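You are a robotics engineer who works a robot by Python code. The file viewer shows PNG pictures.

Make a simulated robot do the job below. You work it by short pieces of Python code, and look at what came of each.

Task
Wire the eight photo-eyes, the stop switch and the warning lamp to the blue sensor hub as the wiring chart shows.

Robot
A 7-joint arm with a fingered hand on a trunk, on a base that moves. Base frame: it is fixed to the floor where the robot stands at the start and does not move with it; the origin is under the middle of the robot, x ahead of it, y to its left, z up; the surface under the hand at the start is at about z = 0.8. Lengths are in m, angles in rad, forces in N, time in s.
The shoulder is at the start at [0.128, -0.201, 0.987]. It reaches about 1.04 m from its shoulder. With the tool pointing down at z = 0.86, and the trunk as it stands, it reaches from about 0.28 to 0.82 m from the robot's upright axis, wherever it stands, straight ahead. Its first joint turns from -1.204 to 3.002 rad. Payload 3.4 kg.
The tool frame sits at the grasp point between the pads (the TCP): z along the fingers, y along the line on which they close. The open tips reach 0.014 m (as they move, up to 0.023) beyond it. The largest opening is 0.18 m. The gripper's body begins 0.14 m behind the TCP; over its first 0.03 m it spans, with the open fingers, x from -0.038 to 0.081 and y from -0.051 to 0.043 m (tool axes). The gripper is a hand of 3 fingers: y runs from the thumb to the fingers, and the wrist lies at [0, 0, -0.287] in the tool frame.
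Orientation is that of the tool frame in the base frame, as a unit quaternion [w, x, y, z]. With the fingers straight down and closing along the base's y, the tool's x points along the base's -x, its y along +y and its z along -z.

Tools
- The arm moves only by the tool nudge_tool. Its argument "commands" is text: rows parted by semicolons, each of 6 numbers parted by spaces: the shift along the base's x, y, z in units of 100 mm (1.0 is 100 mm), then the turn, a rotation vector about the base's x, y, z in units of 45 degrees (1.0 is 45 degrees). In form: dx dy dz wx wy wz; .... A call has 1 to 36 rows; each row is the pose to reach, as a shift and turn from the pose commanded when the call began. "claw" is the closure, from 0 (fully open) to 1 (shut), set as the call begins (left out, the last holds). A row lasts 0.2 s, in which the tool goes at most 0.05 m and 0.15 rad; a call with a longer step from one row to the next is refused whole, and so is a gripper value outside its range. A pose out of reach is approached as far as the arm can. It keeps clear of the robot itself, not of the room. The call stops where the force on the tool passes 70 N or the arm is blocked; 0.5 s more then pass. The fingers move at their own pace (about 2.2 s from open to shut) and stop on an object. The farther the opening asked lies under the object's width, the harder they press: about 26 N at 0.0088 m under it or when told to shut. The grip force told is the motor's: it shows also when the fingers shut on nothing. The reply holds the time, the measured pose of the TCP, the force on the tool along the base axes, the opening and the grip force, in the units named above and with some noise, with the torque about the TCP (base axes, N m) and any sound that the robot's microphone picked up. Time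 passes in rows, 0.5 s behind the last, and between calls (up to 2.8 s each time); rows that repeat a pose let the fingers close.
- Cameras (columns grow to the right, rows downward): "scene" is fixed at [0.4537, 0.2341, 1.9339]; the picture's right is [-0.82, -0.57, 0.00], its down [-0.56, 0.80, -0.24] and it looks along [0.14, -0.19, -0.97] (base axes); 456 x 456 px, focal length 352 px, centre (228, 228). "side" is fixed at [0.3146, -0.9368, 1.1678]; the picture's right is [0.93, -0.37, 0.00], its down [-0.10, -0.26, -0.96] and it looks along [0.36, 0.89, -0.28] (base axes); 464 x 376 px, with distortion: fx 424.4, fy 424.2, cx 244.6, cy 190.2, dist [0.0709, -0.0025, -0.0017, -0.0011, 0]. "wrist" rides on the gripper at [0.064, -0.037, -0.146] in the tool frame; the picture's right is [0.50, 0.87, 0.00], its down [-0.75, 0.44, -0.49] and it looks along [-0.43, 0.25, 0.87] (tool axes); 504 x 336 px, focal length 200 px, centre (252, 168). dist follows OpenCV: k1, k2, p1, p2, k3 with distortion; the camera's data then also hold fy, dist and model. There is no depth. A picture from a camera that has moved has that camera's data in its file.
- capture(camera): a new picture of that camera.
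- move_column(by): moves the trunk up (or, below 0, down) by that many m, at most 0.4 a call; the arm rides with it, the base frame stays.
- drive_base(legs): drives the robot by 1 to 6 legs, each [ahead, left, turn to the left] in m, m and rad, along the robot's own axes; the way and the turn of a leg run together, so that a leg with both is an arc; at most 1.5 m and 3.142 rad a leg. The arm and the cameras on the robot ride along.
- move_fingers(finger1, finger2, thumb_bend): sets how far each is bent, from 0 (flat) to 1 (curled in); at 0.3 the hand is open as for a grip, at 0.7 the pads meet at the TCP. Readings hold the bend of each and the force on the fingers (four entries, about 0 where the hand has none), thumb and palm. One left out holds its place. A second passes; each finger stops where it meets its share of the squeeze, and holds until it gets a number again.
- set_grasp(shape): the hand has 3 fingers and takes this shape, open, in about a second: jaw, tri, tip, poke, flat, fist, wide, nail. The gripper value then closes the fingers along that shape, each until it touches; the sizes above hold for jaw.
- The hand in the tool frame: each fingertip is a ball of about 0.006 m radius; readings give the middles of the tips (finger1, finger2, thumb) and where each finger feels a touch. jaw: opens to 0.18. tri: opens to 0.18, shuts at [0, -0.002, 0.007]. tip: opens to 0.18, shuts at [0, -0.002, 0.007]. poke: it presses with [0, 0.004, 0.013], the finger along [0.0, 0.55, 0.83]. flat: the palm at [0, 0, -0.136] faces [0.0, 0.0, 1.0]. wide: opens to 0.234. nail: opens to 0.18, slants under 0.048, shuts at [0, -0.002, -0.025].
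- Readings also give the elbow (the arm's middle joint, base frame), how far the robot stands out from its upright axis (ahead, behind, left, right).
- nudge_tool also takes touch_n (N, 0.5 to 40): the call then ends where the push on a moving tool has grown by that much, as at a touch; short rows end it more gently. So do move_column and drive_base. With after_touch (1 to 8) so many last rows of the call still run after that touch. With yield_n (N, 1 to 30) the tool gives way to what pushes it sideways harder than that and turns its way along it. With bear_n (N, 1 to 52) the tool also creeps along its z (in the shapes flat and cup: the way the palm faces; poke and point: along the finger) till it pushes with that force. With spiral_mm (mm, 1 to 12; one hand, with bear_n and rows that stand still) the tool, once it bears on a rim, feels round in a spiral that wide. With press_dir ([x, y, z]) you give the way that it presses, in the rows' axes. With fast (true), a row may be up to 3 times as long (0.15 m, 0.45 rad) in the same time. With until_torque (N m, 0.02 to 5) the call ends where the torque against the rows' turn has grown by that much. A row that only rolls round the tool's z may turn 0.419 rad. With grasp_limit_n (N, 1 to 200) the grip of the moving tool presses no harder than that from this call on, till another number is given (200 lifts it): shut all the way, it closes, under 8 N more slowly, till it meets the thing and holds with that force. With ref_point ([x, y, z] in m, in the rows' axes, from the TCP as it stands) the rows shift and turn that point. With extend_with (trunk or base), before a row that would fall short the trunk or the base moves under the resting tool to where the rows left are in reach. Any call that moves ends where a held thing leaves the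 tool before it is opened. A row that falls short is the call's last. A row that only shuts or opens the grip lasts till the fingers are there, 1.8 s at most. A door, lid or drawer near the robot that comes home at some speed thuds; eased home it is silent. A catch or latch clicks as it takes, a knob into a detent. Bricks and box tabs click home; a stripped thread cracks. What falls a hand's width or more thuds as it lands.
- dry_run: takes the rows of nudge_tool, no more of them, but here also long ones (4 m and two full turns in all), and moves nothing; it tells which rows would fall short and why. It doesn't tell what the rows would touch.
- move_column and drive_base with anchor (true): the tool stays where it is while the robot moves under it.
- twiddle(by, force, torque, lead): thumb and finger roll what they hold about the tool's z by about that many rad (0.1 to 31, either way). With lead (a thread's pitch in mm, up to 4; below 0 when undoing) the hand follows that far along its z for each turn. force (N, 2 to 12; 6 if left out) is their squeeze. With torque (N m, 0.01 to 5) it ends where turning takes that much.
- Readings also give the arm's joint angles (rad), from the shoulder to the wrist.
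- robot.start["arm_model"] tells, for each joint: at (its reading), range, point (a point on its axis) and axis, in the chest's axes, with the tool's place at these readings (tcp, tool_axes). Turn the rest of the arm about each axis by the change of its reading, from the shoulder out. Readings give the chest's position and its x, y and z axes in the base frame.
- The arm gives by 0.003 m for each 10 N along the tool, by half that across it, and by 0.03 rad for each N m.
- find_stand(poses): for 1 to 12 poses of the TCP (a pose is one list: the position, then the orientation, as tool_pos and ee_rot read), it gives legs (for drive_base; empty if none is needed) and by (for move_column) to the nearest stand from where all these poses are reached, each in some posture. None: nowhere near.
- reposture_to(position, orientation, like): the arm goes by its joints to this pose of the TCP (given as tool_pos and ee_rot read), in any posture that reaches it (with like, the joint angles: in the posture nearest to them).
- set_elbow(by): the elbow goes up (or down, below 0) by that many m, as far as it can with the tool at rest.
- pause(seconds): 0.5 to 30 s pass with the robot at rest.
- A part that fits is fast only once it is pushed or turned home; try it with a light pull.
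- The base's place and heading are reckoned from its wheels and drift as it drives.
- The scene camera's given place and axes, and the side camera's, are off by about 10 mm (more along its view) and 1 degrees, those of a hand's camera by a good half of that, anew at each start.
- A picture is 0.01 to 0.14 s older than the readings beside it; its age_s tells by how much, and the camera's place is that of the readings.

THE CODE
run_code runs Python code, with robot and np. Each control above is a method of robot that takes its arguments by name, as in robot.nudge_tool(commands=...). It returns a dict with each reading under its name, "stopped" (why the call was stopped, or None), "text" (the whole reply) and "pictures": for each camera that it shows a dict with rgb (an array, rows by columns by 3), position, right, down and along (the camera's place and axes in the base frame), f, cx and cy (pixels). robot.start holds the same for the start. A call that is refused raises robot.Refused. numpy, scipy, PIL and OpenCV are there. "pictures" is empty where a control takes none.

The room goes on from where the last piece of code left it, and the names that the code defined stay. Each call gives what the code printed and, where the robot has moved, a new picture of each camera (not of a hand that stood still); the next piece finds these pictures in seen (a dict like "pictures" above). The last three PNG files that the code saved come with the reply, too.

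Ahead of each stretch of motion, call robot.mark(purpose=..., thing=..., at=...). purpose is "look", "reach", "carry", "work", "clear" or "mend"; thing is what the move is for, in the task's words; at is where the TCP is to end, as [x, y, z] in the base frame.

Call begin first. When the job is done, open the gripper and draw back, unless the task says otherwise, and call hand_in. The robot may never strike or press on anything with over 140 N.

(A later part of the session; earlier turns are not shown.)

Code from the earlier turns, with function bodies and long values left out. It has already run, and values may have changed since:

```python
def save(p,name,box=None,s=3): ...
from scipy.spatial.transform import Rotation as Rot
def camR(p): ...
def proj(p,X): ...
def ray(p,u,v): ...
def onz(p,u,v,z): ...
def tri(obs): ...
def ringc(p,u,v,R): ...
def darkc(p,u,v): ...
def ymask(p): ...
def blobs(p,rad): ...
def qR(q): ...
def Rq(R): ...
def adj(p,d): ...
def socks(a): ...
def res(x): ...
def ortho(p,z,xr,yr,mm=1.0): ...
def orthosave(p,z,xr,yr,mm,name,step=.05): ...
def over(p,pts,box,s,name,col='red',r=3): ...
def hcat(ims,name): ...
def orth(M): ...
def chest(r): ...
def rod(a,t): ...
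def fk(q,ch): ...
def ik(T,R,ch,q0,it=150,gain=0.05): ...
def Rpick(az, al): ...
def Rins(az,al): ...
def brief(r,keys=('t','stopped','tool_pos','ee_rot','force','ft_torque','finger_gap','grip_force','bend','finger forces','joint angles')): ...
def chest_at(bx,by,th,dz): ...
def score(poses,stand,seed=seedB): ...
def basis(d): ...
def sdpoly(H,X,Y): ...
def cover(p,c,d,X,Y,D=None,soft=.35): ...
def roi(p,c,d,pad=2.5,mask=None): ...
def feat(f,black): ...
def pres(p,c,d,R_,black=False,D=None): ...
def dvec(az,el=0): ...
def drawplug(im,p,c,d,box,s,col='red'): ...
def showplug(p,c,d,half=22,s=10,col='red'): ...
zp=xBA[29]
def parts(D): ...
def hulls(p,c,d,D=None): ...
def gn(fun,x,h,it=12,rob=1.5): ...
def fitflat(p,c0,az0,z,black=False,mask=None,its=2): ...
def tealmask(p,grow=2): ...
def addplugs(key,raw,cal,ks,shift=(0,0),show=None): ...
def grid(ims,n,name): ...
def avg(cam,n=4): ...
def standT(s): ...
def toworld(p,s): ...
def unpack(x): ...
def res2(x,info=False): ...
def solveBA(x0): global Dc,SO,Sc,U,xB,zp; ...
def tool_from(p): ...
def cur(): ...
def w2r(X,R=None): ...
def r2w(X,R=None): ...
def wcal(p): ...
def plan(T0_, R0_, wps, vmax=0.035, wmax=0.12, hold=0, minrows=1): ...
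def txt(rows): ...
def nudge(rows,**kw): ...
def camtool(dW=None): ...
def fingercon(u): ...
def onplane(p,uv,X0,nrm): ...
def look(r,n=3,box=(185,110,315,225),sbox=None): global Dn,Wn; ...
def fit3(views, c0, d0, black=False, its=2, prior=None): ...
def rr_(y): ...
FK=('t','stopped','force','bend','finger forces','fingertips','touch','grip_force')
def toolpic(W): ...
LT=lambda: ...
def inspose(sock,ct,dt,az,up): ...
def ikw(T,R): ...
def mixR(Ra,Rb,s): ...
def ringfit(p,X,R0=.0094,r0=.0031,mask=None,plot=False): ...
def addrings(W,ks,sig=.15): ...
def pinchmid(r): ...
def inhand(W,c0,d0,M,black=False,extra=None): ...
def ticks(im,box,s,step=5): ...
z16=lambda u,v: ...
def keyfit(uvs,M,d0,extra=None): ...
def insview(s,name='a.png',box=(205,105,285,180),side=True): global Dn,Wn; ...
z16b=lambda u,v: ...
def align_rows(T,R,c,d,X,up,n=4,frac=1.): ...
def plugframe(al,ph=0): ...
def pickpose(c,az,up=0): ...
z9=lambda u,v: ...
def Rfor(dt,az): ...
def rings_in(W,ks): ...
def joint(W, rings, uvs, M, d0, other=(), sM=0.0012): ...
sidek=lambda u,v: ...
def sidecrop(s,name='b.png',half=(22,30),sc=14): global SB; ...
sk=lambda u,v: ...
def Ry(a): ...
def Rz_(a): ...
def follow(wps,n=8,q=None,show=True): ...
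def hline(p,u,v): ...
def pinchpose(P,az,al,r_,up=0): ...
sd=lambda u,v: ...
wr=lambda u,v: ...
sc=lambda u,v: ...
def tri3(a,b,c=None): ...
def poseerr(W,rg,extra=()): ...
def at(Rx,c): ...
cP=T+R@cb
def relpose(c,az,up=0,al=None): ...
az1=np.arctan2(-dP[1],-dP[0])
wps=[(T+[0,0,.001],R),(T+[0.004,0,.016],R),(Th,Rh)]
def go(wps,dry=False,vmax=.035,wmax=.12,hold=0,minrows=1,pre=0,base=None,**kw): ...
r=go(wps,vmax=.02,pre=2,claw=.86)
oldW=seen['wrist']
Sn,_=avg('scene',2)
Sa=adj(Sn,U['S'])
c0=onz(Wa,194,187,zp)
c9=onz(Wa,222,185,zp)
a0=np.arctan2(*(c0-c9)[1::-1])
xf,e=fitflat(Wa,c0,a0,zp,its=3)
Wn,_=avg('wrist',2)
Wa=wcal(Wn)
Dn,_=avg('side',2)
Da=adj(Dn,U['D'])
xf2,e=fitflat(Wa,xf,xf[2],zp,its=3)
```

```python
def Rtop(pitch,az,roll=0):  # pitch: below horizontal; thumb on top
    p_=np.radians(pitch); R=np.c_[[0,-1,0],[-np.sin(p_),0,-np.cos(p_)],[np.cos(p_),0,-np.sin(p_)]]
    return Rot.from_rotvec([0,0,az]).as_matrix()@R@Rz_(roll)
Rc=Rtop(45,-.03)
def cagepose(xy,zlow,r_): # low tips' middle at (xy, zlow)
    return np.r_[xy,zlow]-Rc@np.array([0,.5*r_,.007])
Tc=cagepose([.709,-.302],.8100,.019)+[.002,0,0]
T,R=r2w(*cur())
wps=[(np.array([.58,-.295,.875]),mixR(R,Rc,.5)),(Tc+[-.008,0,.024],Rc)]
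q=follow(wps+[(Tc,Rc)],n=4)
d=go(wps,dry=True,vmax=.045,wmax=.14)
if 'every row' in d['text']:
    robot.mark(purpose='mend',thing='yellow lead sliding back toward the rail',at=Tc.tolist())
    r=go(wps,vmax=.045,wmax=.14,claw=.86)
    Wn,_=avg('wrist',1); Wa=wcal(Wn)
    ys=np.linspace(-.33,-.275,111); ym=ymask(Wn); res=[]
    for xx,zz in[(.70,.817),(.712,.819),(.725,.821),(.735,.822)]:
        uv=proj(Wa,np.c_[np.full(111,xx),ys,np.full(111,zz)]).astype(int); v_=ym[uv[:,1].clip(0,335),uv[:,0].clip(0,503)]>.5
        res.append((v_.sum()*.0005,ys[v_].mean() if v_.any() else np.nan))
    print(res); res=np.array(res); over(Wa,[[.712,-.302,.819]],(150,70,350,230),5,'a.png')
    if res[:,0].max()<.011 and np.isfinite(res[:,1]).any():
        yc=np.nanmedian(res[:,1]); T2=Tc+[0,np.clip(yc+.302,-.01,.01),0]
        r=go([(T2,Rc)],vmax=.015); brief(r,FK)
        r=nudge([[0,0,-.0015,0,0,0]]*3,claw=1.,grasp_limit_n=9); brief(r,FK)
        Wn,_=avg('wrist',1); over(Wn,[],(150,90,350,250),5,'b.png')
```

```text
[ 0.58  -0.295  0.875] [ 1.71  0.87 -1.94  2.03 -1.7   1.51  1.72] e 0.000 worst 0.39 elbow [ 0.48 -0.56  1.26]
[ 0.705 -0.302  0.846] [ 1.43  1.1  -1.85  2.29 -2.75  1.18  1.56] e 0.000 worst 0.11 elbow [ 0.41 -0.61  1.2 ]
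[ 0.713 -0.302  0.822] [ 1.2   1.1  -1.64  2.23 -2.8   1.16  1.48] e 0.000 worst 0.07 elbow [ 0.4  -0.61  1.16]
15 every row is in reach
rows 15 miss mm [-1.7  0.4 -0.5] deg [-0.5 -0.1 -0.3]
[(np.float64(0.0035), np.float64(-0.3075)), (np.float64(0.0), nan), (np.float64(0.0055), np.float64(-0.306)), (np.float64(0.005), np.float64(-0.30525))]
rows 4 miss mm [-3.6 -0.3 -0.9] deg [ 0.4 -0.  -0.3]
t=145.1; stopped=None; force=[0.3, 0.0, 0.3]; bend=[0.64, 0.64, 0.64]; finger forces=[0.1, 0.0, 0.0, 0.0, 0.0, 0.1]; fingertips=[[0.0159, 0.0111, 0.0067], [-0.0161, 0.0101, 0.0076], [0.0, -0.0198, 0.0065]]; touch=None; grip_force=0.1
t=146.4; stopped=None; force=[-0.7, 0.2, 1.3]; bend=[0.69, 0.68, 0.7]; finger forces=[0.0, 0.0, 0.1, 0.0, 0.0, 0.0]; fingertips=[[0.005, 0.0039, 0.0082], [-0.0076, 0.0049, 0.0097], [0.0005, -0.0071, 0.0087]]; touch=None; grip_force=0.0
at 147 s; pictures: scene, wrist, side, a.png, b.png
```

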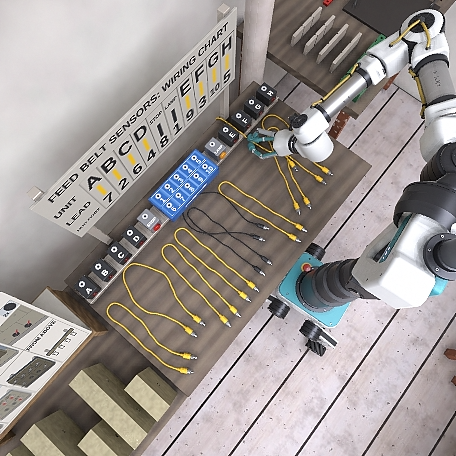

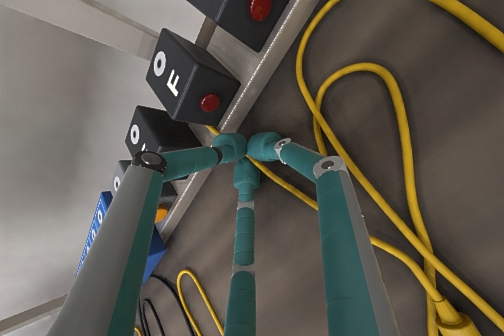

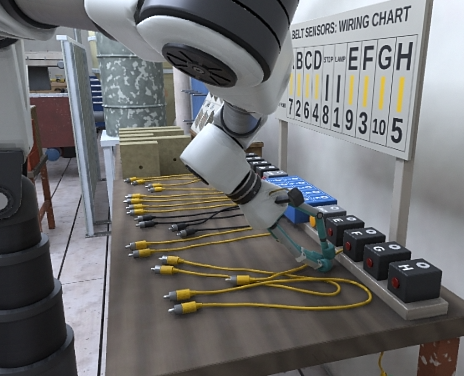

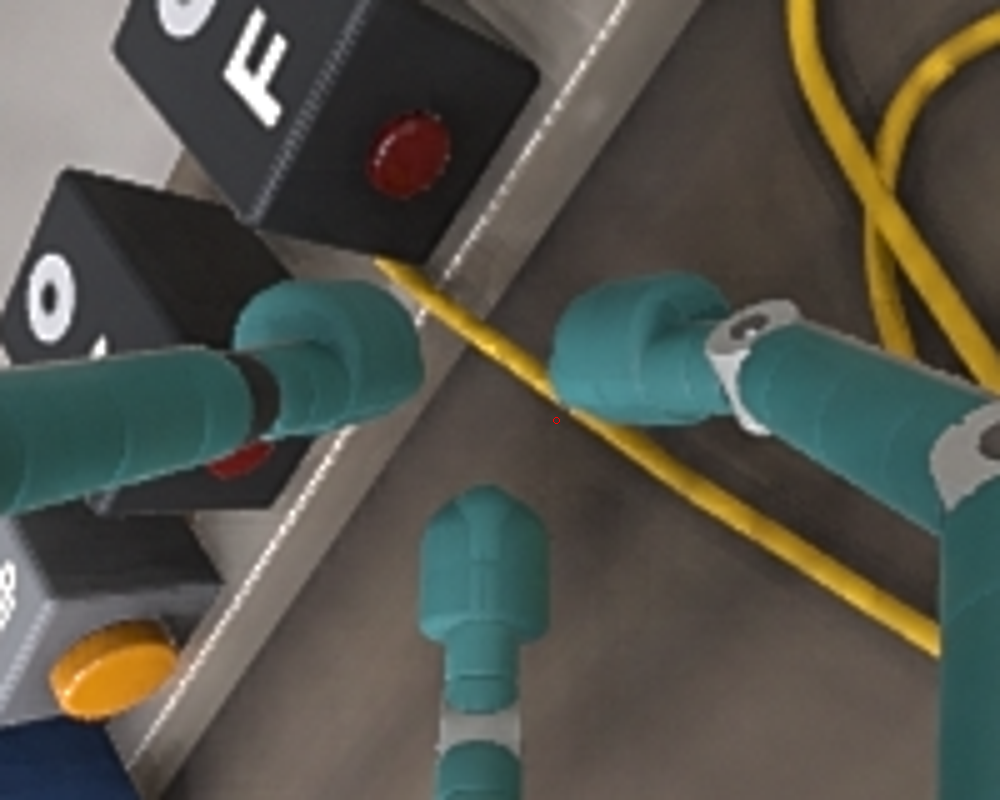

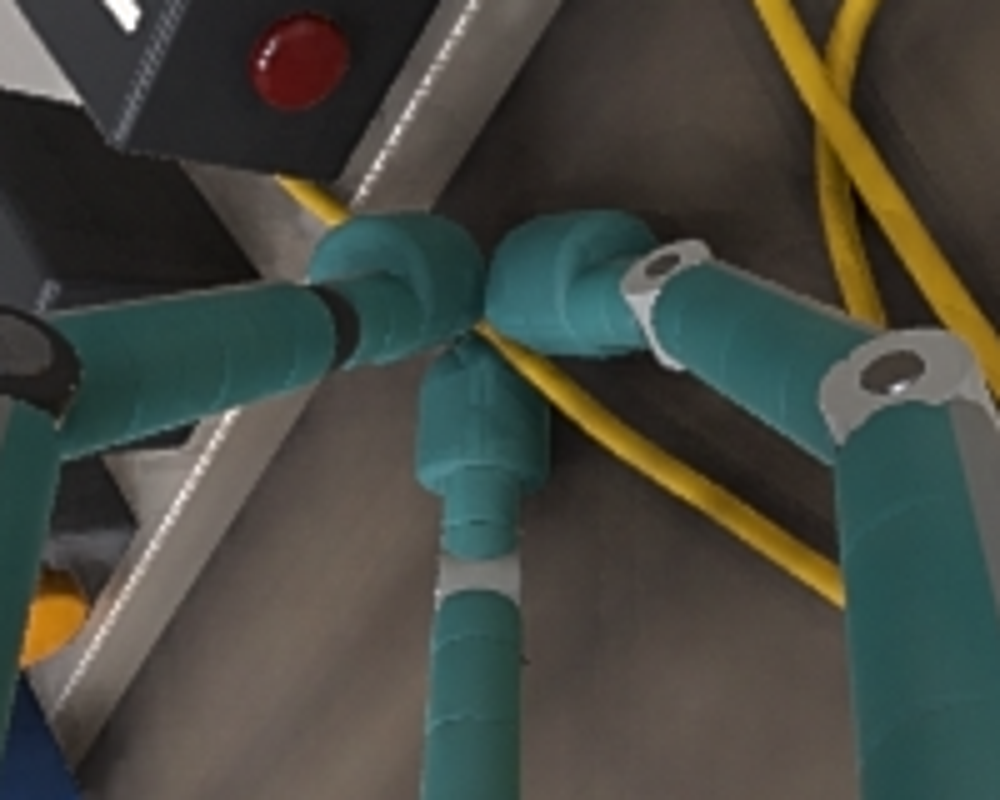

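```python
Wn,_=avg('wrist',1); Wa=wcal(Wn); Dn,_=avg('side',1); Da=adj(Dn,U['D'])
over(Da,[],(200,230,400,376),6,'a.png'); over(Wa,[],(150,90,504,336),3.5,'b.png')
T,R=r2w(*cur()); print(T)
R4=Rtop(88,-.03)
follow([(T+[-.02,0,.015],R),(np.array([.60,-.305,.90]),mixR(R,R4,.5)),(np.array([.48,-.31,.915]),R4),(np.array([.42,-.31,.915]),R4),(np.array([.48,-.30,1.07]),Rtop(75,-.03)),(np.array([.63,-.28,1.20]),Rtop(60,-.03)),(np.array([.68,-.27,1.44]),Rtop(50,-.03)),(np.array([.50,-.2,1.42]),Rtop(50,-.03))],n=5)
print(onz(Da,232,278,zp),onz(Wa,455,320,zp))
```

```text
[ 0.711  -0.3062  0.8191]
[ 0.691 -0.306  0.834] [ 1.15  1.15 -1.59  2.3  -2.8   1.19  1.47] e 0.000 worst 0.05 elbow [ 0.38 -0.62  1.16]
[ 0.6   -0.305  0.9  ] [ 1.36  1.23 -1.5   2.37 -2.12  1.36  1.23] e 0.000 worst 0.14 elbow [ 0.36 -0.64  1.21]
[ 0.48  -0.31   0.915] [ 1.5   1.29 -1.6   2.41 -1.72  1.49  1.16] e 0.000 worst 0.10 elbow [ 0.35 -0.65  1.23]
[ 0.42  -0.31   0.915] [ 1.51  1.37 -1.65  2.51 -1.76  1.49  1.25] e 0.033 worst -0.03 elbow [ 0.32 -0.66  1.24]
[ 0.48 -0.3   1.07] [ 1.98  1.29 -1.52  2.51 -1.42  1.65  1.28] e 0.013 worst -0.04 elbow [ 0.34 -0.65  1.3 ]
[ 0.63 -0.28  1.2 ] [ 2.27  1.08 -1.63  2.18 -1.48  1.6   1.13] e 0.000 worst 0.04 elbow [ 0.38 -0.61  1.38]
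[ 0.68 -0.27  1.44] [ 2.57  0.83 -1.6   1.66 -1.39  1.74  0.86] e 0.000 worst 0.27 elbow [ 0.37 -0.55  1.48]
[ 0.5  -0.2   1.42] [ 2.72  0.77 -1.42  1.97 -1.12  1.86  1.3 ] e 0.000 worst 0.14 elbow [ 0.34 -0.53  1.52]
[ 0.5359 -0.3004  0.8085] [ 0.5621 -0.3193  0.8085]
at 147 s; pictures: a.png, b.png
```

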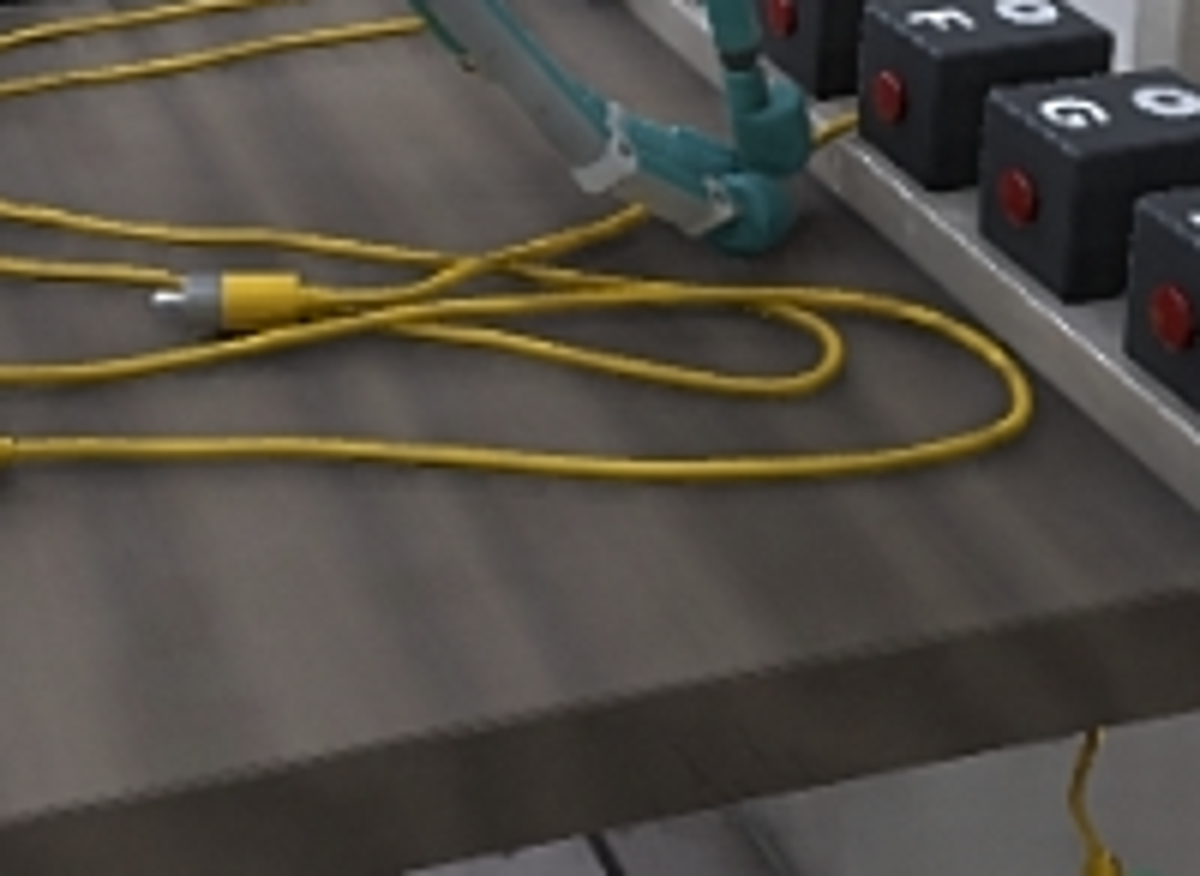

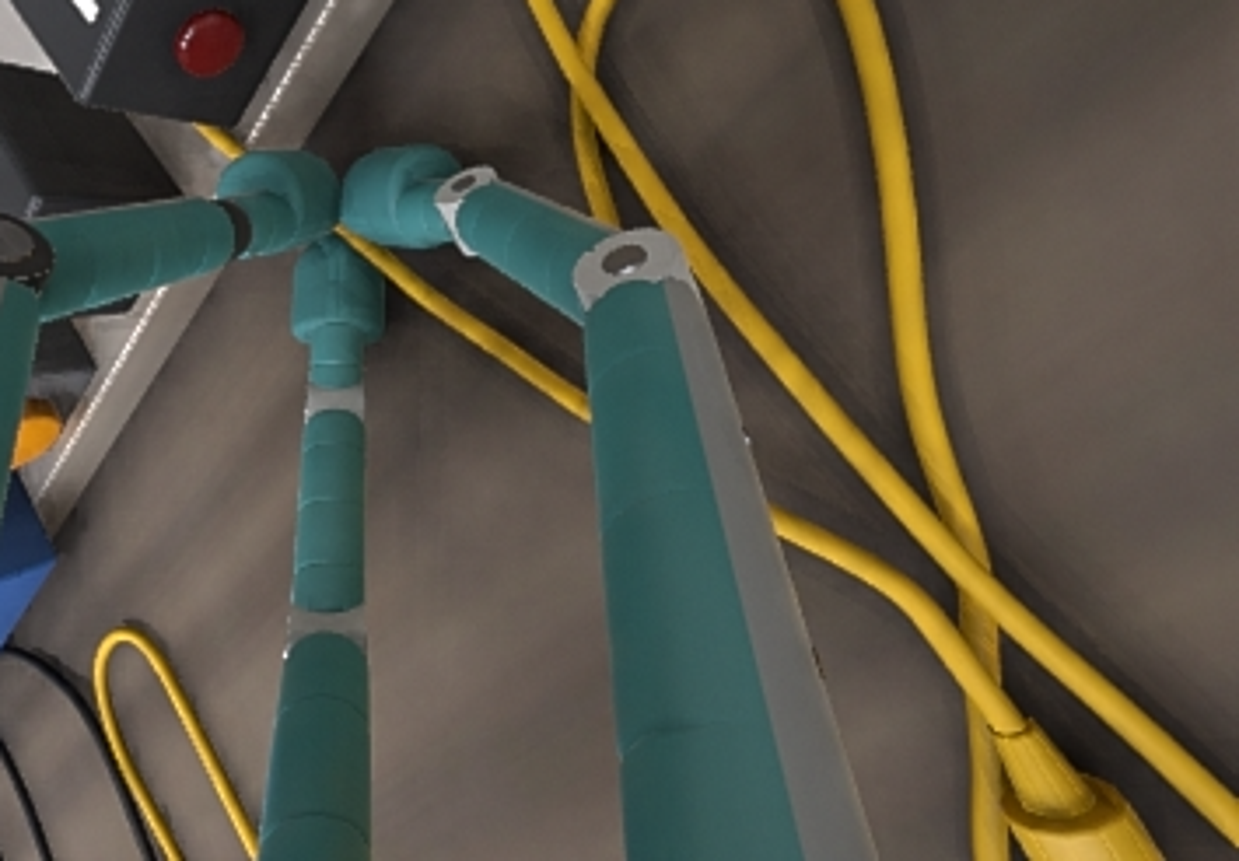

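```python
T,R=r2w(*cur())
R4=Rtop(98,-.03)
wps=[(T+[-.02,0,.012],R),(np.array([.61,-.305,.895]),mixR(R,R4,.55)),(np.array([.52,-.305,.915]),mixR(R,R4,.93))]
follow(wps+[(np.array([.44,-.305,.915]),R4),(np.array([.50,-.30,1.05]),Rtop(92,-.03)),(np.array([.62,-.29,1.17]),Rtop(70,-.03)),(np.array([.68,-.27,1.42]),Rtop(52,-.03))],n=5)
robot.mark(purpose='mend',thing='yellow lead, hauled in by its cable',at=wps[-1][0].tolist())
r=go(wps,vmax=.025,pre=1,claw=1.,grasp_limit_n=15); brief(r,FK)
```

```text
[ 0.691 -0.306  0.831] [ 1.14  1.15 -1.59  2.29 -2.81  1.19  1.48] e 0.000 worst 0.05 elbow [ 0.38 -0.62  1.16]
[ 0.61  -0.305  0.895] [ 1.41  1.18 -1.53  2.23 -1.96  1.38  1.12] e 0.000 worst 0.21 elbow [ 0.38 -0.63  1.22]
[ 0.52  -0.305  0.915] [ 1.57  1.18 -1.68  2.2  -1.6   1.5   1.06] e 0.000 worst 0.29 elbow [ 0.39 -0.63  1.24]
[ 0.44  -0.305  0.915] [ 1.59  1.26 -1.74  2.38 -1.58  1.5   1.15] e 0.000 worst 0.13 elbow [ 0.36 -0.64  1.24]
[ 0.5  -0.3   1.05] [ 1.98  1.19 -1.73  2.28 -1.31  1.65  1.11] e 0.000 worst 0.14 elbow [ 0.37 -0.63  1.31]
[ 0.62 -0.29  1.17] [ 2.25  1.08 -1.71  2.11 -1.39  1.61  1.05] e 0.000 worst 0.27 elbow [ 0.38 -0.61  1.37]
[ 0.68 -0.27  1.42] [ 2.56  0.85 -1.62  1.68 -1.37  1.73  0.87] e 0.000 worst 0.28 elbow [ 0.37 -0.55  1.47]
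rows 13 miss mm [-1.9 -1.3  2.3] deg [-0.   0.   0.2]
t=149.9; stopped=None; force=[0.2, -0.5, 0.1]; bend=[0.7, 0.69, 0.7]; finger forces=[0.0, 0.0, 0.0, 0.1, 0.1, 0.0]; fingertips=[[0.0037, 0.0026, 0.0086], [-0.0059, 0.0046, 0.0073], [-0.0003, -0.0045, 0.0079]]; touch=None; grip_force=15.0
at 150 s; pictures: scene, wrist, side
```

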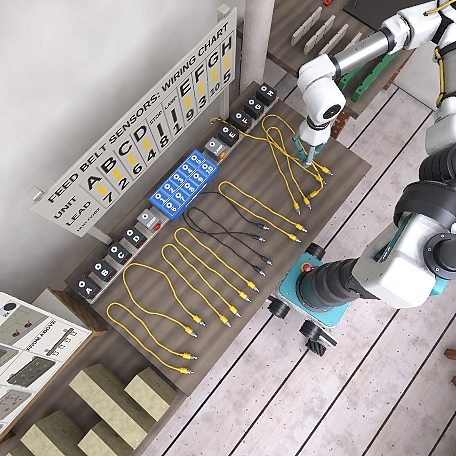

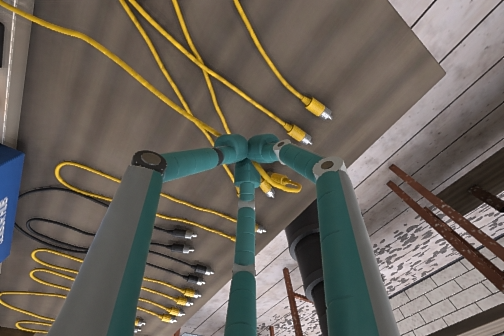

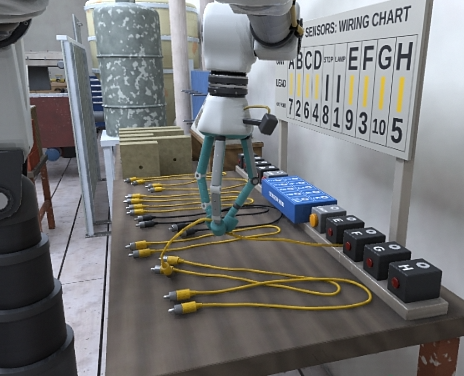

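```python
oldW=seen['wrist']; oldD=seen['side']
Wn,_=avg('wrist',1); Wa=wcal(Wn); Dn,_=avg('side',1); Da=adj(Dn,U['D'])
hcat([over(oldD,[],(140,185,270,290),6,None),over(Da,[],(140,185,270,290),6,None)],'a.png'); hcat([over(oldW,[],(190,105,320,215),6,None),over(Wa,[],(190,105,320,215),6,None)],'b.png'); over(Da,[],(140,180,464,376),4,'c.png')
```

```text
at 152 s; pictures: a.png, b.png, c.png
```

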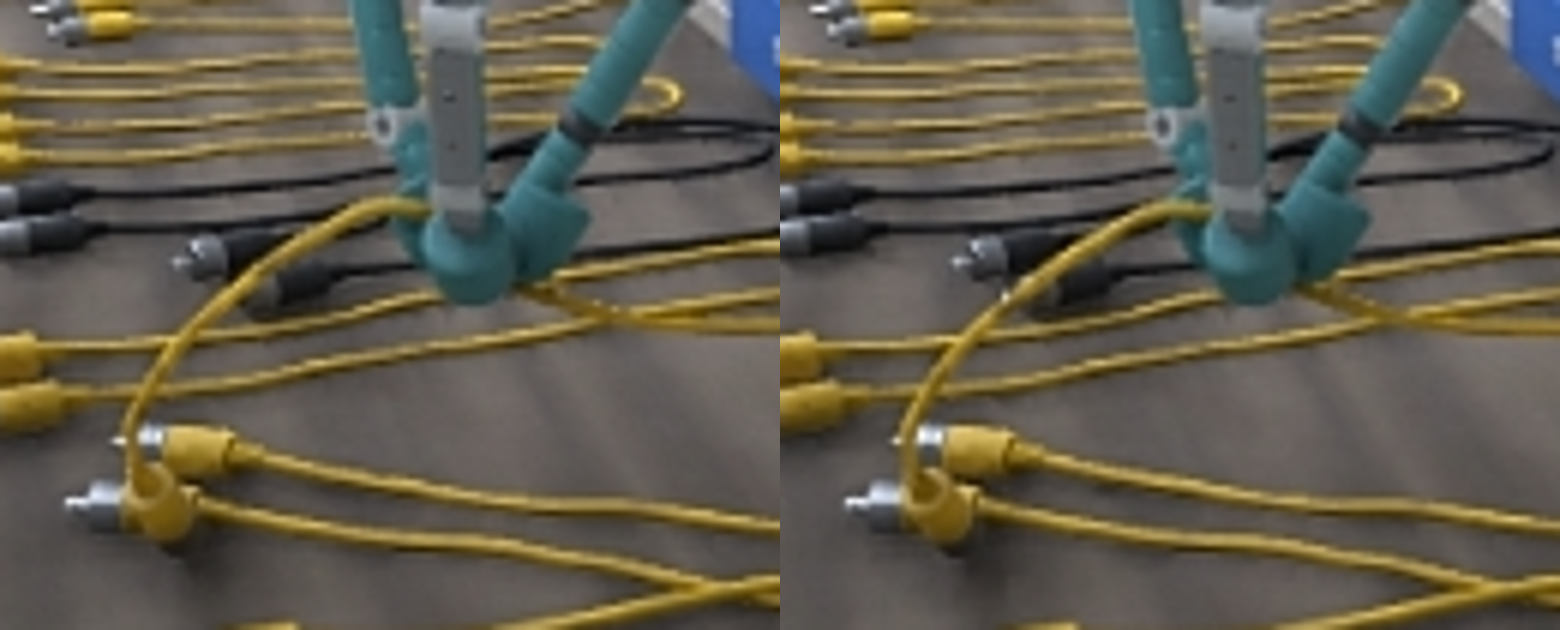

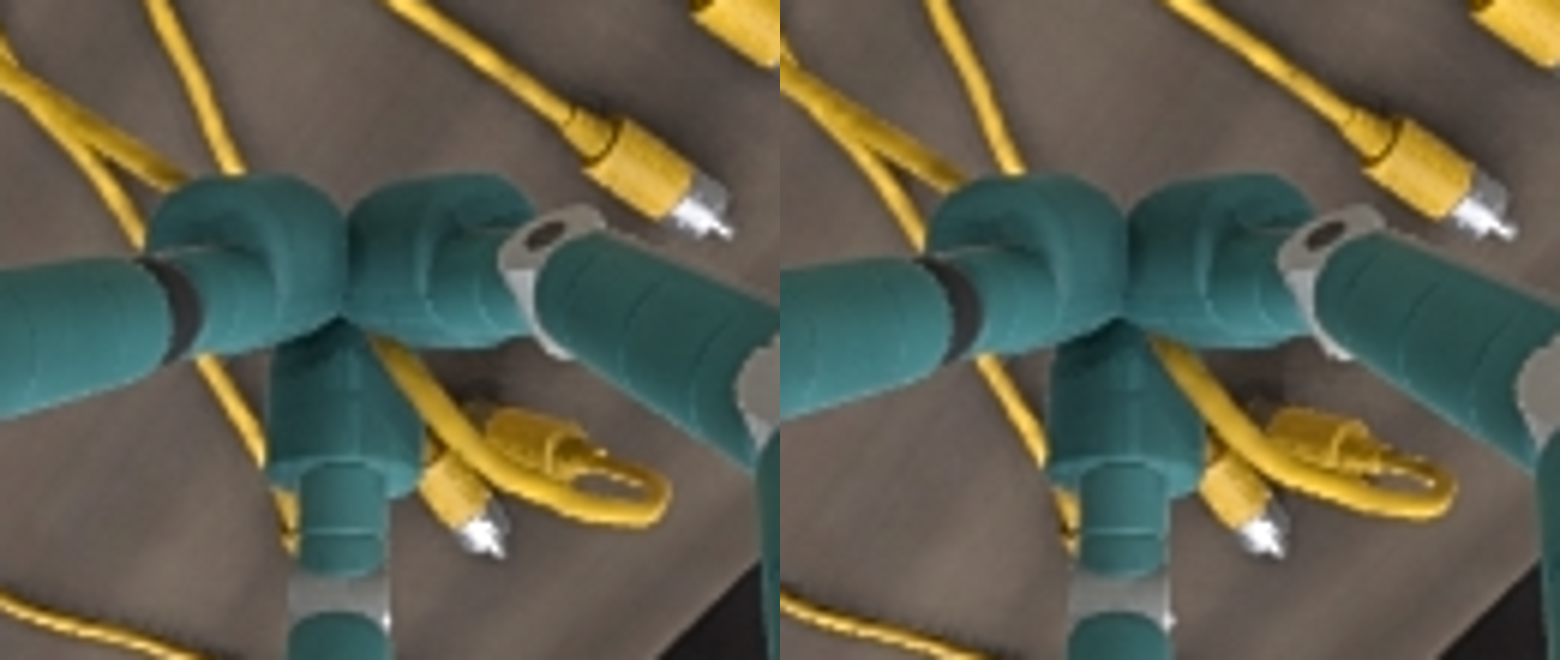

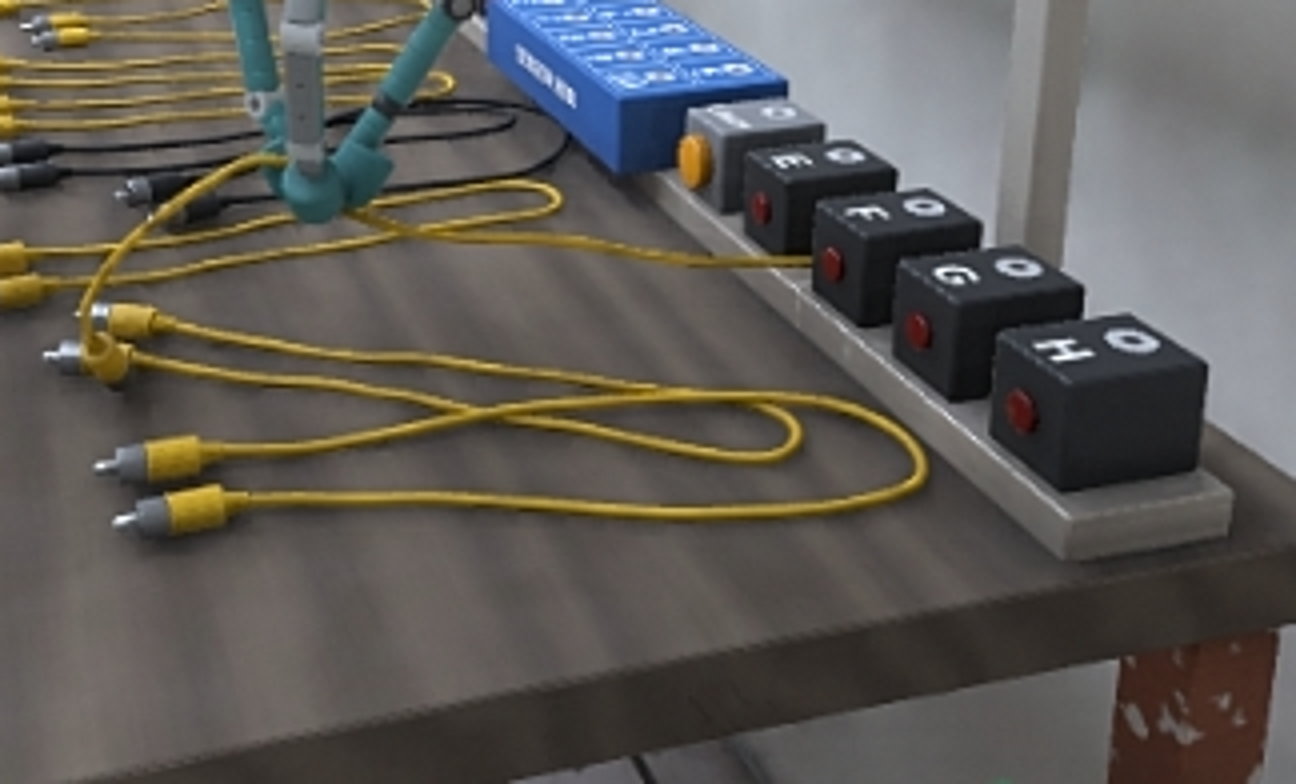

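```python
T,R=r2w(*cur())
r=go([(np.array([.44,-.305,.912]),R4)],vmax=.005,touch_n=2.5); brief(r,FK)
Wn,_=avg('wrist',1); Wa=wcal(Wn); Sn,_=avg('scene',2); Sa=adj(Sn,U['S'])
over(Sa,[],(195,100,275,160),14,'a.png')
```

```text
rows 18 miss mm [ 0.1  1.8 -1.1] deg [ 0.1 -0.1  0.1]
t=156.0; stopped=None; force=[0.3, 1.1, -1.6]; bend=[0.7, 0.69, 0.7]; finger forces=[0.0, 0.0, 0.0, 0.0, 0.0, 0.0]; fingertips=[[0.0028, 0.0041, 0.0077], [-0.0059, 0.0046, 0.0073], [-0.0003, -0.0045, 0.0079]]; touch=None; grip_force=14.8
at 156 s; pictures: scene, wrist, side, a.png
```

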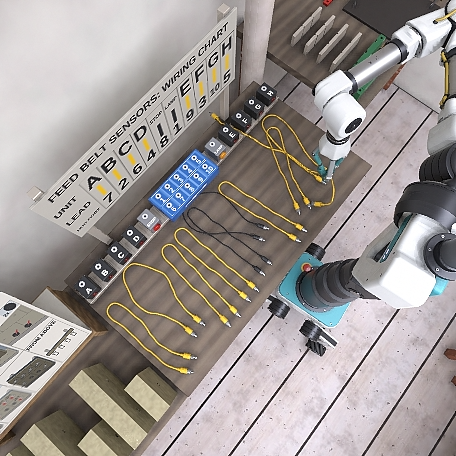

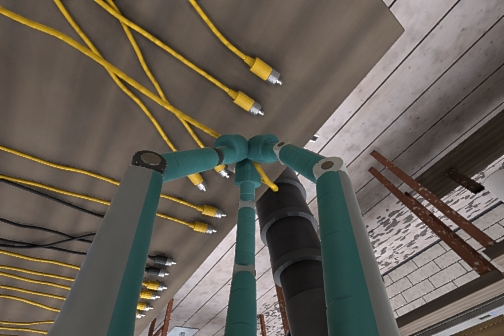

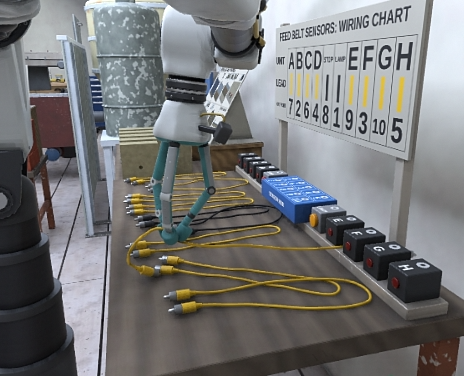

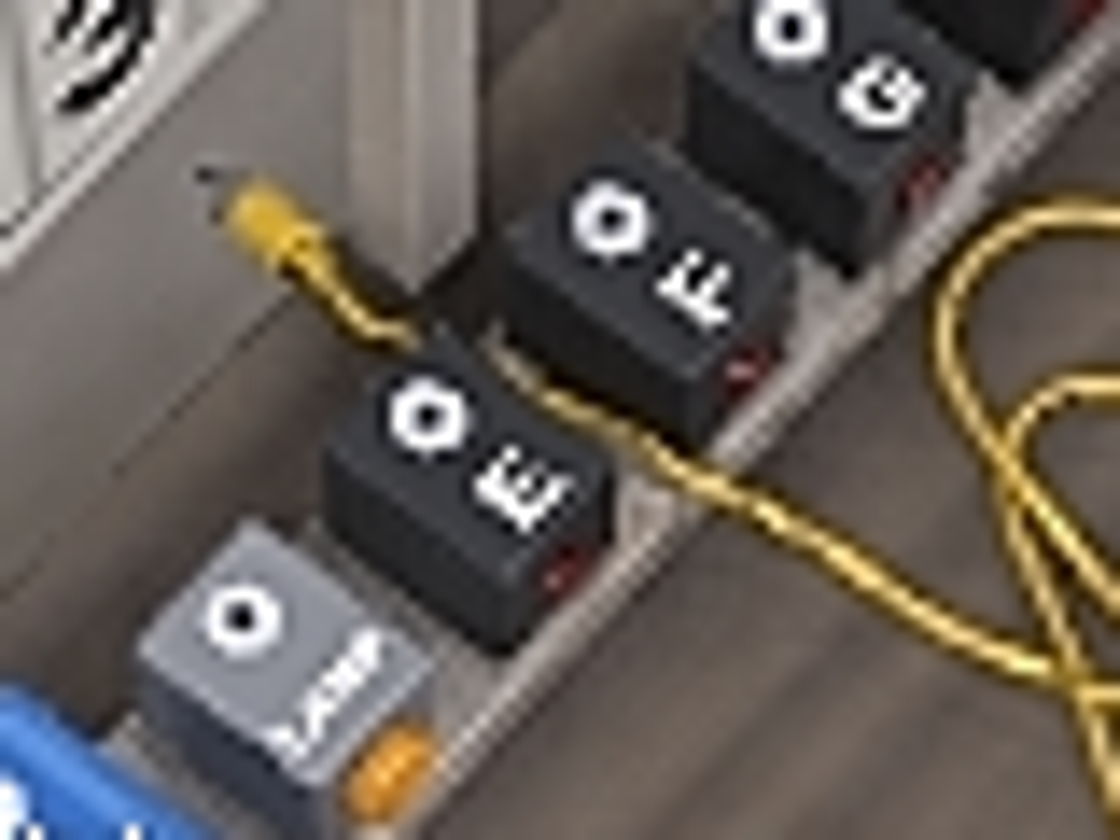

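```python
T,R=r2w(*cur())
wps=[(np.array([.505,-.30,1.055]),Rtop(92,-.03)),(np.array([.615,-.295,1.17]),Rtop(74,-.03)),(np.array([.67,-.29,1.29]),Rtop(64,-.03)),(np.array([.66,-.285,1.39]),Rtop(60,-.03)),(np.array([.60,-.28,1.41]),Rtop(60,-.03))]
follow(wps+[(np.array([.46,-.28,1.36]),Rtop(60,-.03))],n=5)
d=go(wps,dry=True,vmax=.028)
if 'every row' in d['text']:
    robot.mark(purpose='mend',thing='yellow lead, lifted clear of the back edge',at=wps[-1][0].tolist())
    r=go(wps,vmax=.028); brief(r,FK)
```

```text
[ 0.505 -0.3    1.055] [ 2.01  1.18 -1.75  2.26 -1.3   1.64  1.1 ] e 0.000 worst 0.15 elbow [ 0.37 -0.63  1.31]
[ 0.615 -0.295  1.17 ] [ 2.26  1.07 -1.75  2.06 -1.34  1.64  1.01] e 0.000 worst 0.29 elbow [ 0.38 -0.61  1.37]
[ 0.67 -0.29  1.29] [ 2.42  0.96 -1.71  1.84 -1.34  1.68  0.91] e 0.000 worst 0.33 elbow [ 0.38 -0.58  1.42]
[ 0.66  -0.285  1.39 ] [ 2.57  0.87 -1.69  1.68 -1.28  1.77  0.84] e 0.000 worst 0.24 elbow [ 0.37 -0.56  1.47]
[ 0.6  -0.28  1.41] [ 2.65  0.89 -1.65  1.75 -1.19  1.84  0.92] e 0.000 worst 0.16 elbow [ 0.35 -0.56  1.48]
[ 0.46 -0.28  1.36] [ 2.68  1.03 -1.44  2.11 -0.99  1.93  1.23] e 0.000 worst 0.07 elbow [ 0.31 -0.6   1.45]
24 every row is in reach
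rows 24 miss mm [-0.4 -0.9  0.9] deg [-0.1  0.  -0.2]
t=161.4; stopped=None; force=[-0.4, 0.4, -1.1]; bend=[0.7, 0.69, 0.7]; finger forces=[0.0, 0.0, 0.0, 0.0, 0.0, 0.0]; fingertips=[[0.0028, 0.0041, 0.0077], [-0.0059, 0.0046, 0.0073], [-0.0003, -0.0045, 0.0079]]; touch=None; grip_force=15.1
at 161 s; pictures: scene, wrist, side
```

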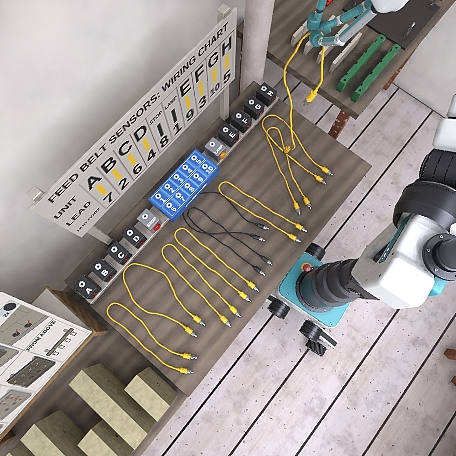

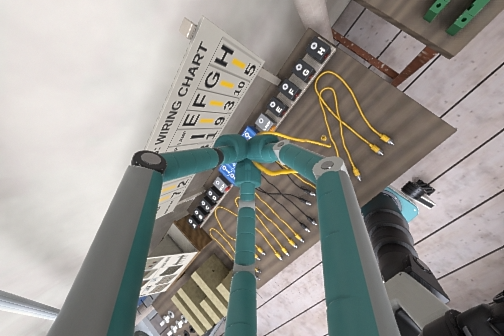

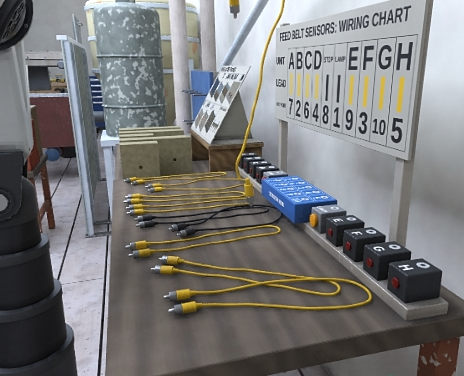

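```python
ims=[]; fr=[]
for i in range(6):
    Dn,_=avg('side',1); Sn,_=avg('scene',1); fr.append((Dn,Sn))
hcat([over(f[0],[],(200,0,330,230),2.2,None) for f in fr],'a.png'); hcat([over(f[1],[],(255,10,345,190),3.1,None) for f in fr],'b.png')
```

```text
at 166 s; pictures: a.png, b.png
```

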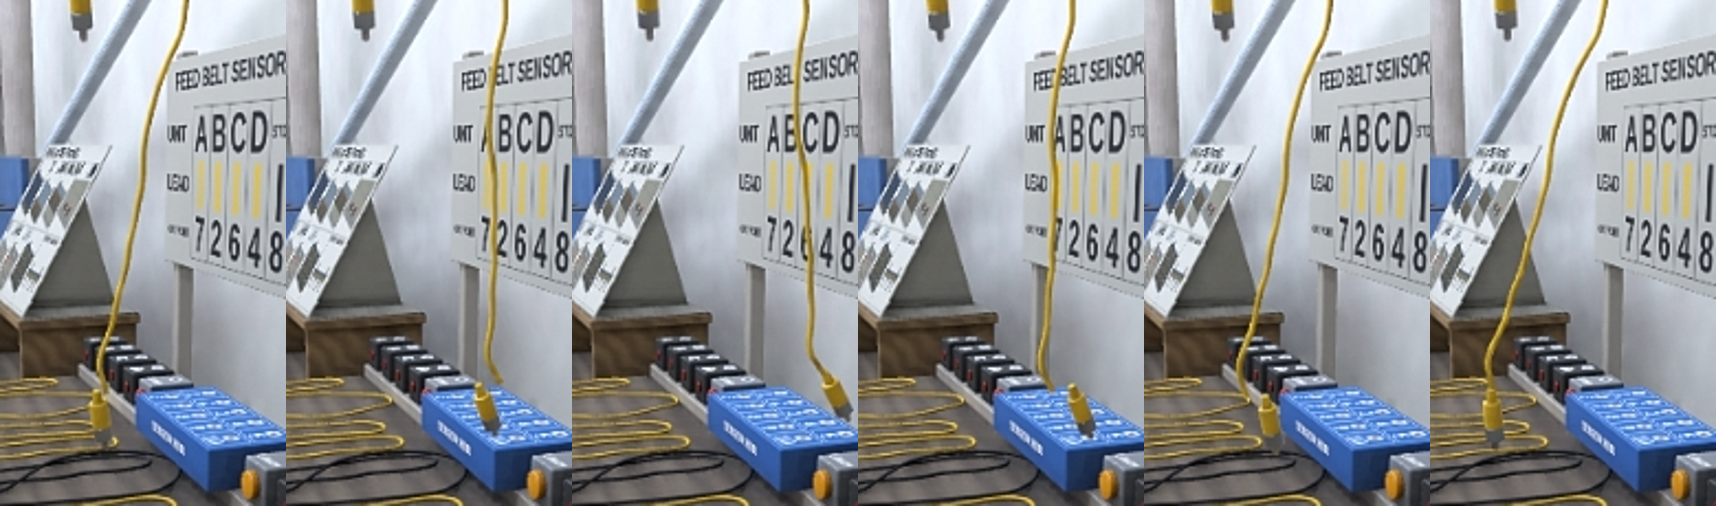

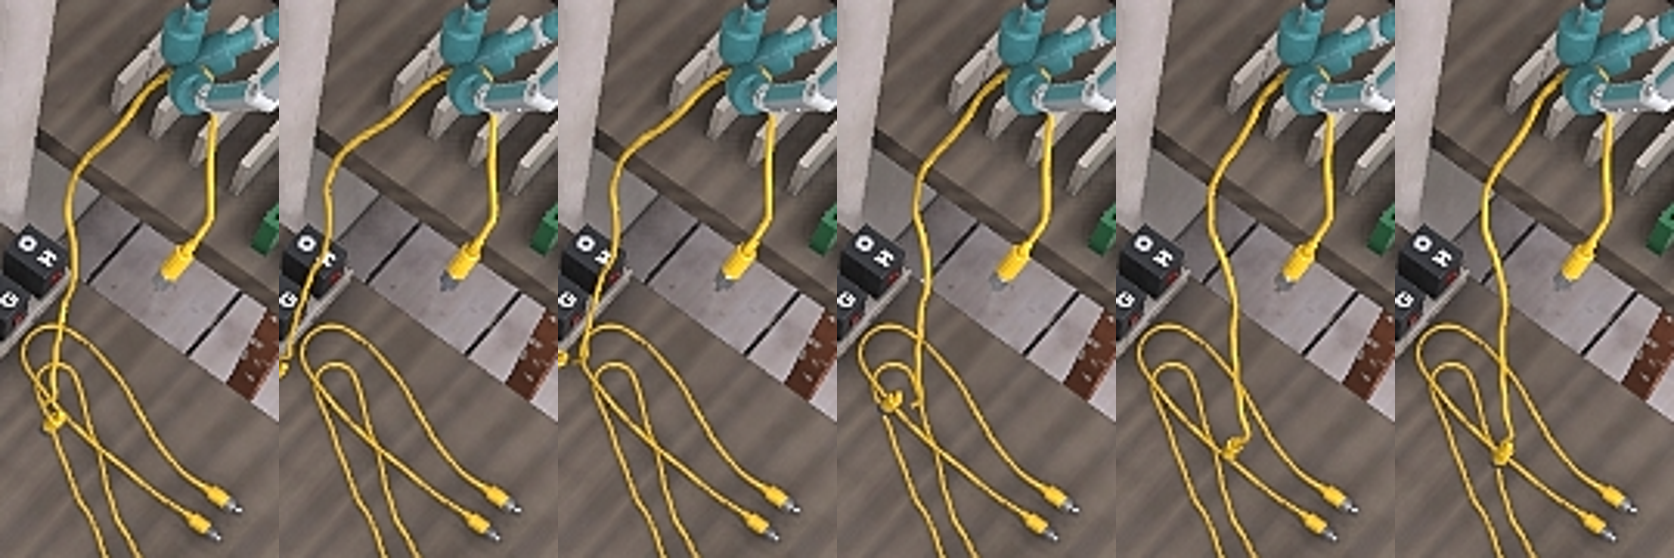

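```python
Da=adj(fr[5][0],U['D']); Sa=adj(fr[5][1],U['S'])
print('p0 near extreme',tri([(Da,(228.6,186.4)),(Sa,(289.8,155.8))]), 'pin',tri([(Da,(230,205)),(Sa,(289,159))]))
print('p0 far extreme',tri([(Da,(200+(835-572)/2.2,392/2.2)),(Sa,(255+(563-558)/3.1,10+357/3.1))]))
print('p1 pin',tri([(Da,(200+(1507-1430)/2.2,40/2.2)),(Sa,(255+(1560-1395)/3.1,10+288/3.1))]))
T,R=r2w(*cur()); print(T+R@[0,0,.007])
def Rt(p,a): return Rtop(p,a)
wps=[(np.array([.53,-.21,1.37]),Rt(60,-.03)),(np.array([.51,-.19,1.29]),Rt(62,-.03)),(np.array([.56,-.21,1.22]),Rt(66,-.1)),(np.array([.66,-.29,1.11]),Rt(75,-.1)),(np.array([.63,-.39,1.04]),Rt(85,0)),(np.array([.53,-.425,.99]),Rt(90,0)),(np.array([.55,-.425,.93]),Rt(85,0)),(np.array([.64,-.42,.85]),Rt(65,0))]
follow(wps,n=4)
```

```text
p0 near extreme [ 0.5528 -0.2588  0.9606] pin [ 0.5526 -0.2644  0.9286]
p0 far extreme [ 0.7018 -0.29    0.9643]
p1 pin [ 0.5634 -0.2627  1.2263]
[ 0.6046 -0.2803  1.4038]
[ 0.53 -0.21  1.37] [ 2.64  0.81 -1.54  1.95 -1.09  1.81  1.23] e 0.000 worst 0.16 elbow [ 0.36 -0.54  1.49]
[ 0.51 -0.19  1.29] [ 2.54  0.81 -1.52  2.16 -1.1   1.72  1.42] e 0.000 worst 0.22 elbow [ 0.38 -0.54  1.48]
[ 0.56 -0.21  1.22] [ 2.42  0.85 -1.66  2.19 -1.24  1.64  1.42] e 0.000 worst 0.31 elbow [ 0.4  -0.55  1.44]
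[ 0.66 -0.29  1.11] [ 2.15  1.02 -1.8   2.   -1.45  1.54  1.06] e 0.000 worst 0.35 elbow [ 0.41 -0.59  1.36]
[ 0.63 -0.39  1.04] [ 2.    1.26 -1.8   1.95 -1.46  1.59  0.68] e 0.000 worst 0.42 elbow [ 0.35 -0.64  1.29]
[ 0.53  -0.425  0.99 ] [ 1.83  1.51 -1.7   2.15 -1.51  1.64  0.64] e 0.000 worst 0.36 elbow [ 0.27 -0.67  1.25]
[ 0.55  -0.425  0.93 ] [ 1.58  1.53 -1.62  2.17 -1.66  1.44  0.65] e 0.000 worst 0.34 elbow [ 0.26 -0.67  1.24]
[ 0.64 -0.42  0.85] [ 1.32  1.47 -1.6   2.15 -2.1   1.01  0.83] e 0.000 worst 0.34 elbow [ 0.28 -0.66  1.22]
at 169 s; pictures: none, as the robot has not moved
```

```python
def track(n=12,row=135):
    o=[]
    for i in range(n):
        r_=robot.capture(camera='side'); p=r_['pictures']['side']; m=ymask(p)[row-3:row+4,190:345].mean(0); 
        if m.max()>.2: k=m.argmax(); w=m[max(k-3,0):k+4]; o.append((r_['taken'],p.get('age_s',0),190+max(k-3,0)+(w*np.arange(len(w))).sum()/w.sum()))
    return o
r_=robot.capture(camera='side'); print({k:v for k,v in r_.items() if k!='pictures'},{k:v for k,v in r_['pictures']['side'].items() if k!='rgb'})
```

```text
{'stopped': None, 'text': 'taken', 'taken': ''} {'position': array([ 0.3146, -0.9368,  1.1678]), 'right': array([ 0.929 , -0.3702,  0.    ]), 'down': array([-0.1033, -0.2593, -0.9603]), 'along': array([ 0.3554,  0.8921, -0.2791]), 'f': 424.4, 'cx': 244.6, 'cy': 190.2, 'fy': 424.2, 'dist': array([ 0.0709, -0.0025, -0.0017, -0.0011,  0.    ]), 'model': 'radial', 'age_s': 0.029}
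at 171 s; pictures: none, as the robot has not moved
```

```python
def track(n=14,row=135):
    o=[]
    for i in range(n):
        p=robot.capture(camera='side')['pictures']['side']; m=ymask(p)[row-3:row+4,170:345].mean(0)
        if m.max()>.15: k=m.argmax(); w=m[max(k-3,0):k+4]; o.append((i,p['age_s'],170+max(k-3,0)+(w*np.arange(len(w))).sum()/w.sum()))
    return np.array(o)
def swingfit(o,n,Tp=1.39):
    w=2*np.pi/Tp; best=None
    for D_ in np.arange(.08,.45,.003):
        t=(o[:,0]-n)*D_-o[:,1]; A=np.c_[np.ones(len(t)),np.cos(w*t),np.sin(w*t)]; k=np.linalg.lstsq(A,o[:,2],rcond=None)[0]; e=np.std(A@k-o[:,2])
        if best is None or e<best[0]: best=(e,D_,k)
    e,D_,k=best; return e,D_,k[0],np.hypot(k[1],k[2]),(np.arctan2(k[2],k[1])/w+Tp/2)%Tp
T,R=r2w(*cur())
robot.mark(purpose='mend',thing='yellow lead, laid back on the bench',at=[.50,-.195,1.31])
o=track(); e,D_,m_,A_,tmin=swingfit(o,14); print(o[:,2].round(0),e,D_,m_,A_,tmin)
tc=tmin-.33
while tc<.45: tc+=1.39
ss=lambda s:.5-.5*np.cos(np.pi*np.clip(s,0,1))
tt=.2*np.arange(1,13)
if e<.35*A_:
    rows=np.c_[-.10*ss((tt-tc)/.85+.5),.083*ss(tt/2.1),-.085*ss(tt/2.3),np.zeros((12,3))]
    r=nudge(rows); brief(r,FK)
    o=track(10); print(o[:,2].round(0))
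```

```text
[257. 264. 272. 280. 285. 287. 285. 280. 273. 266. 259. 255. 256. 259.] 0.7714526742718274 0.11000000000000003 271.1853679003902 16.030789523813294 1.0672825064037532
t=178.3; stopped=None; force=[0.3, 0.4, -0.5]; bend=[0.7, 0.69, 0.7]; finger forces=[0.0, 0.0, 0.1, 0.0, 0.0, 0.0]; fingertips=[[0.0028, 0.0041, 0.0077], [-0.0059, 0.0046, 0.0073], [-0.0003, -0.0045, 0.0079]]; touch=None; grip_force=14.7
[202. 201. 200. 200. 206. 209. 211. 212. 211. 209.]
at 179 s; pictures: scene, wrist, side
```

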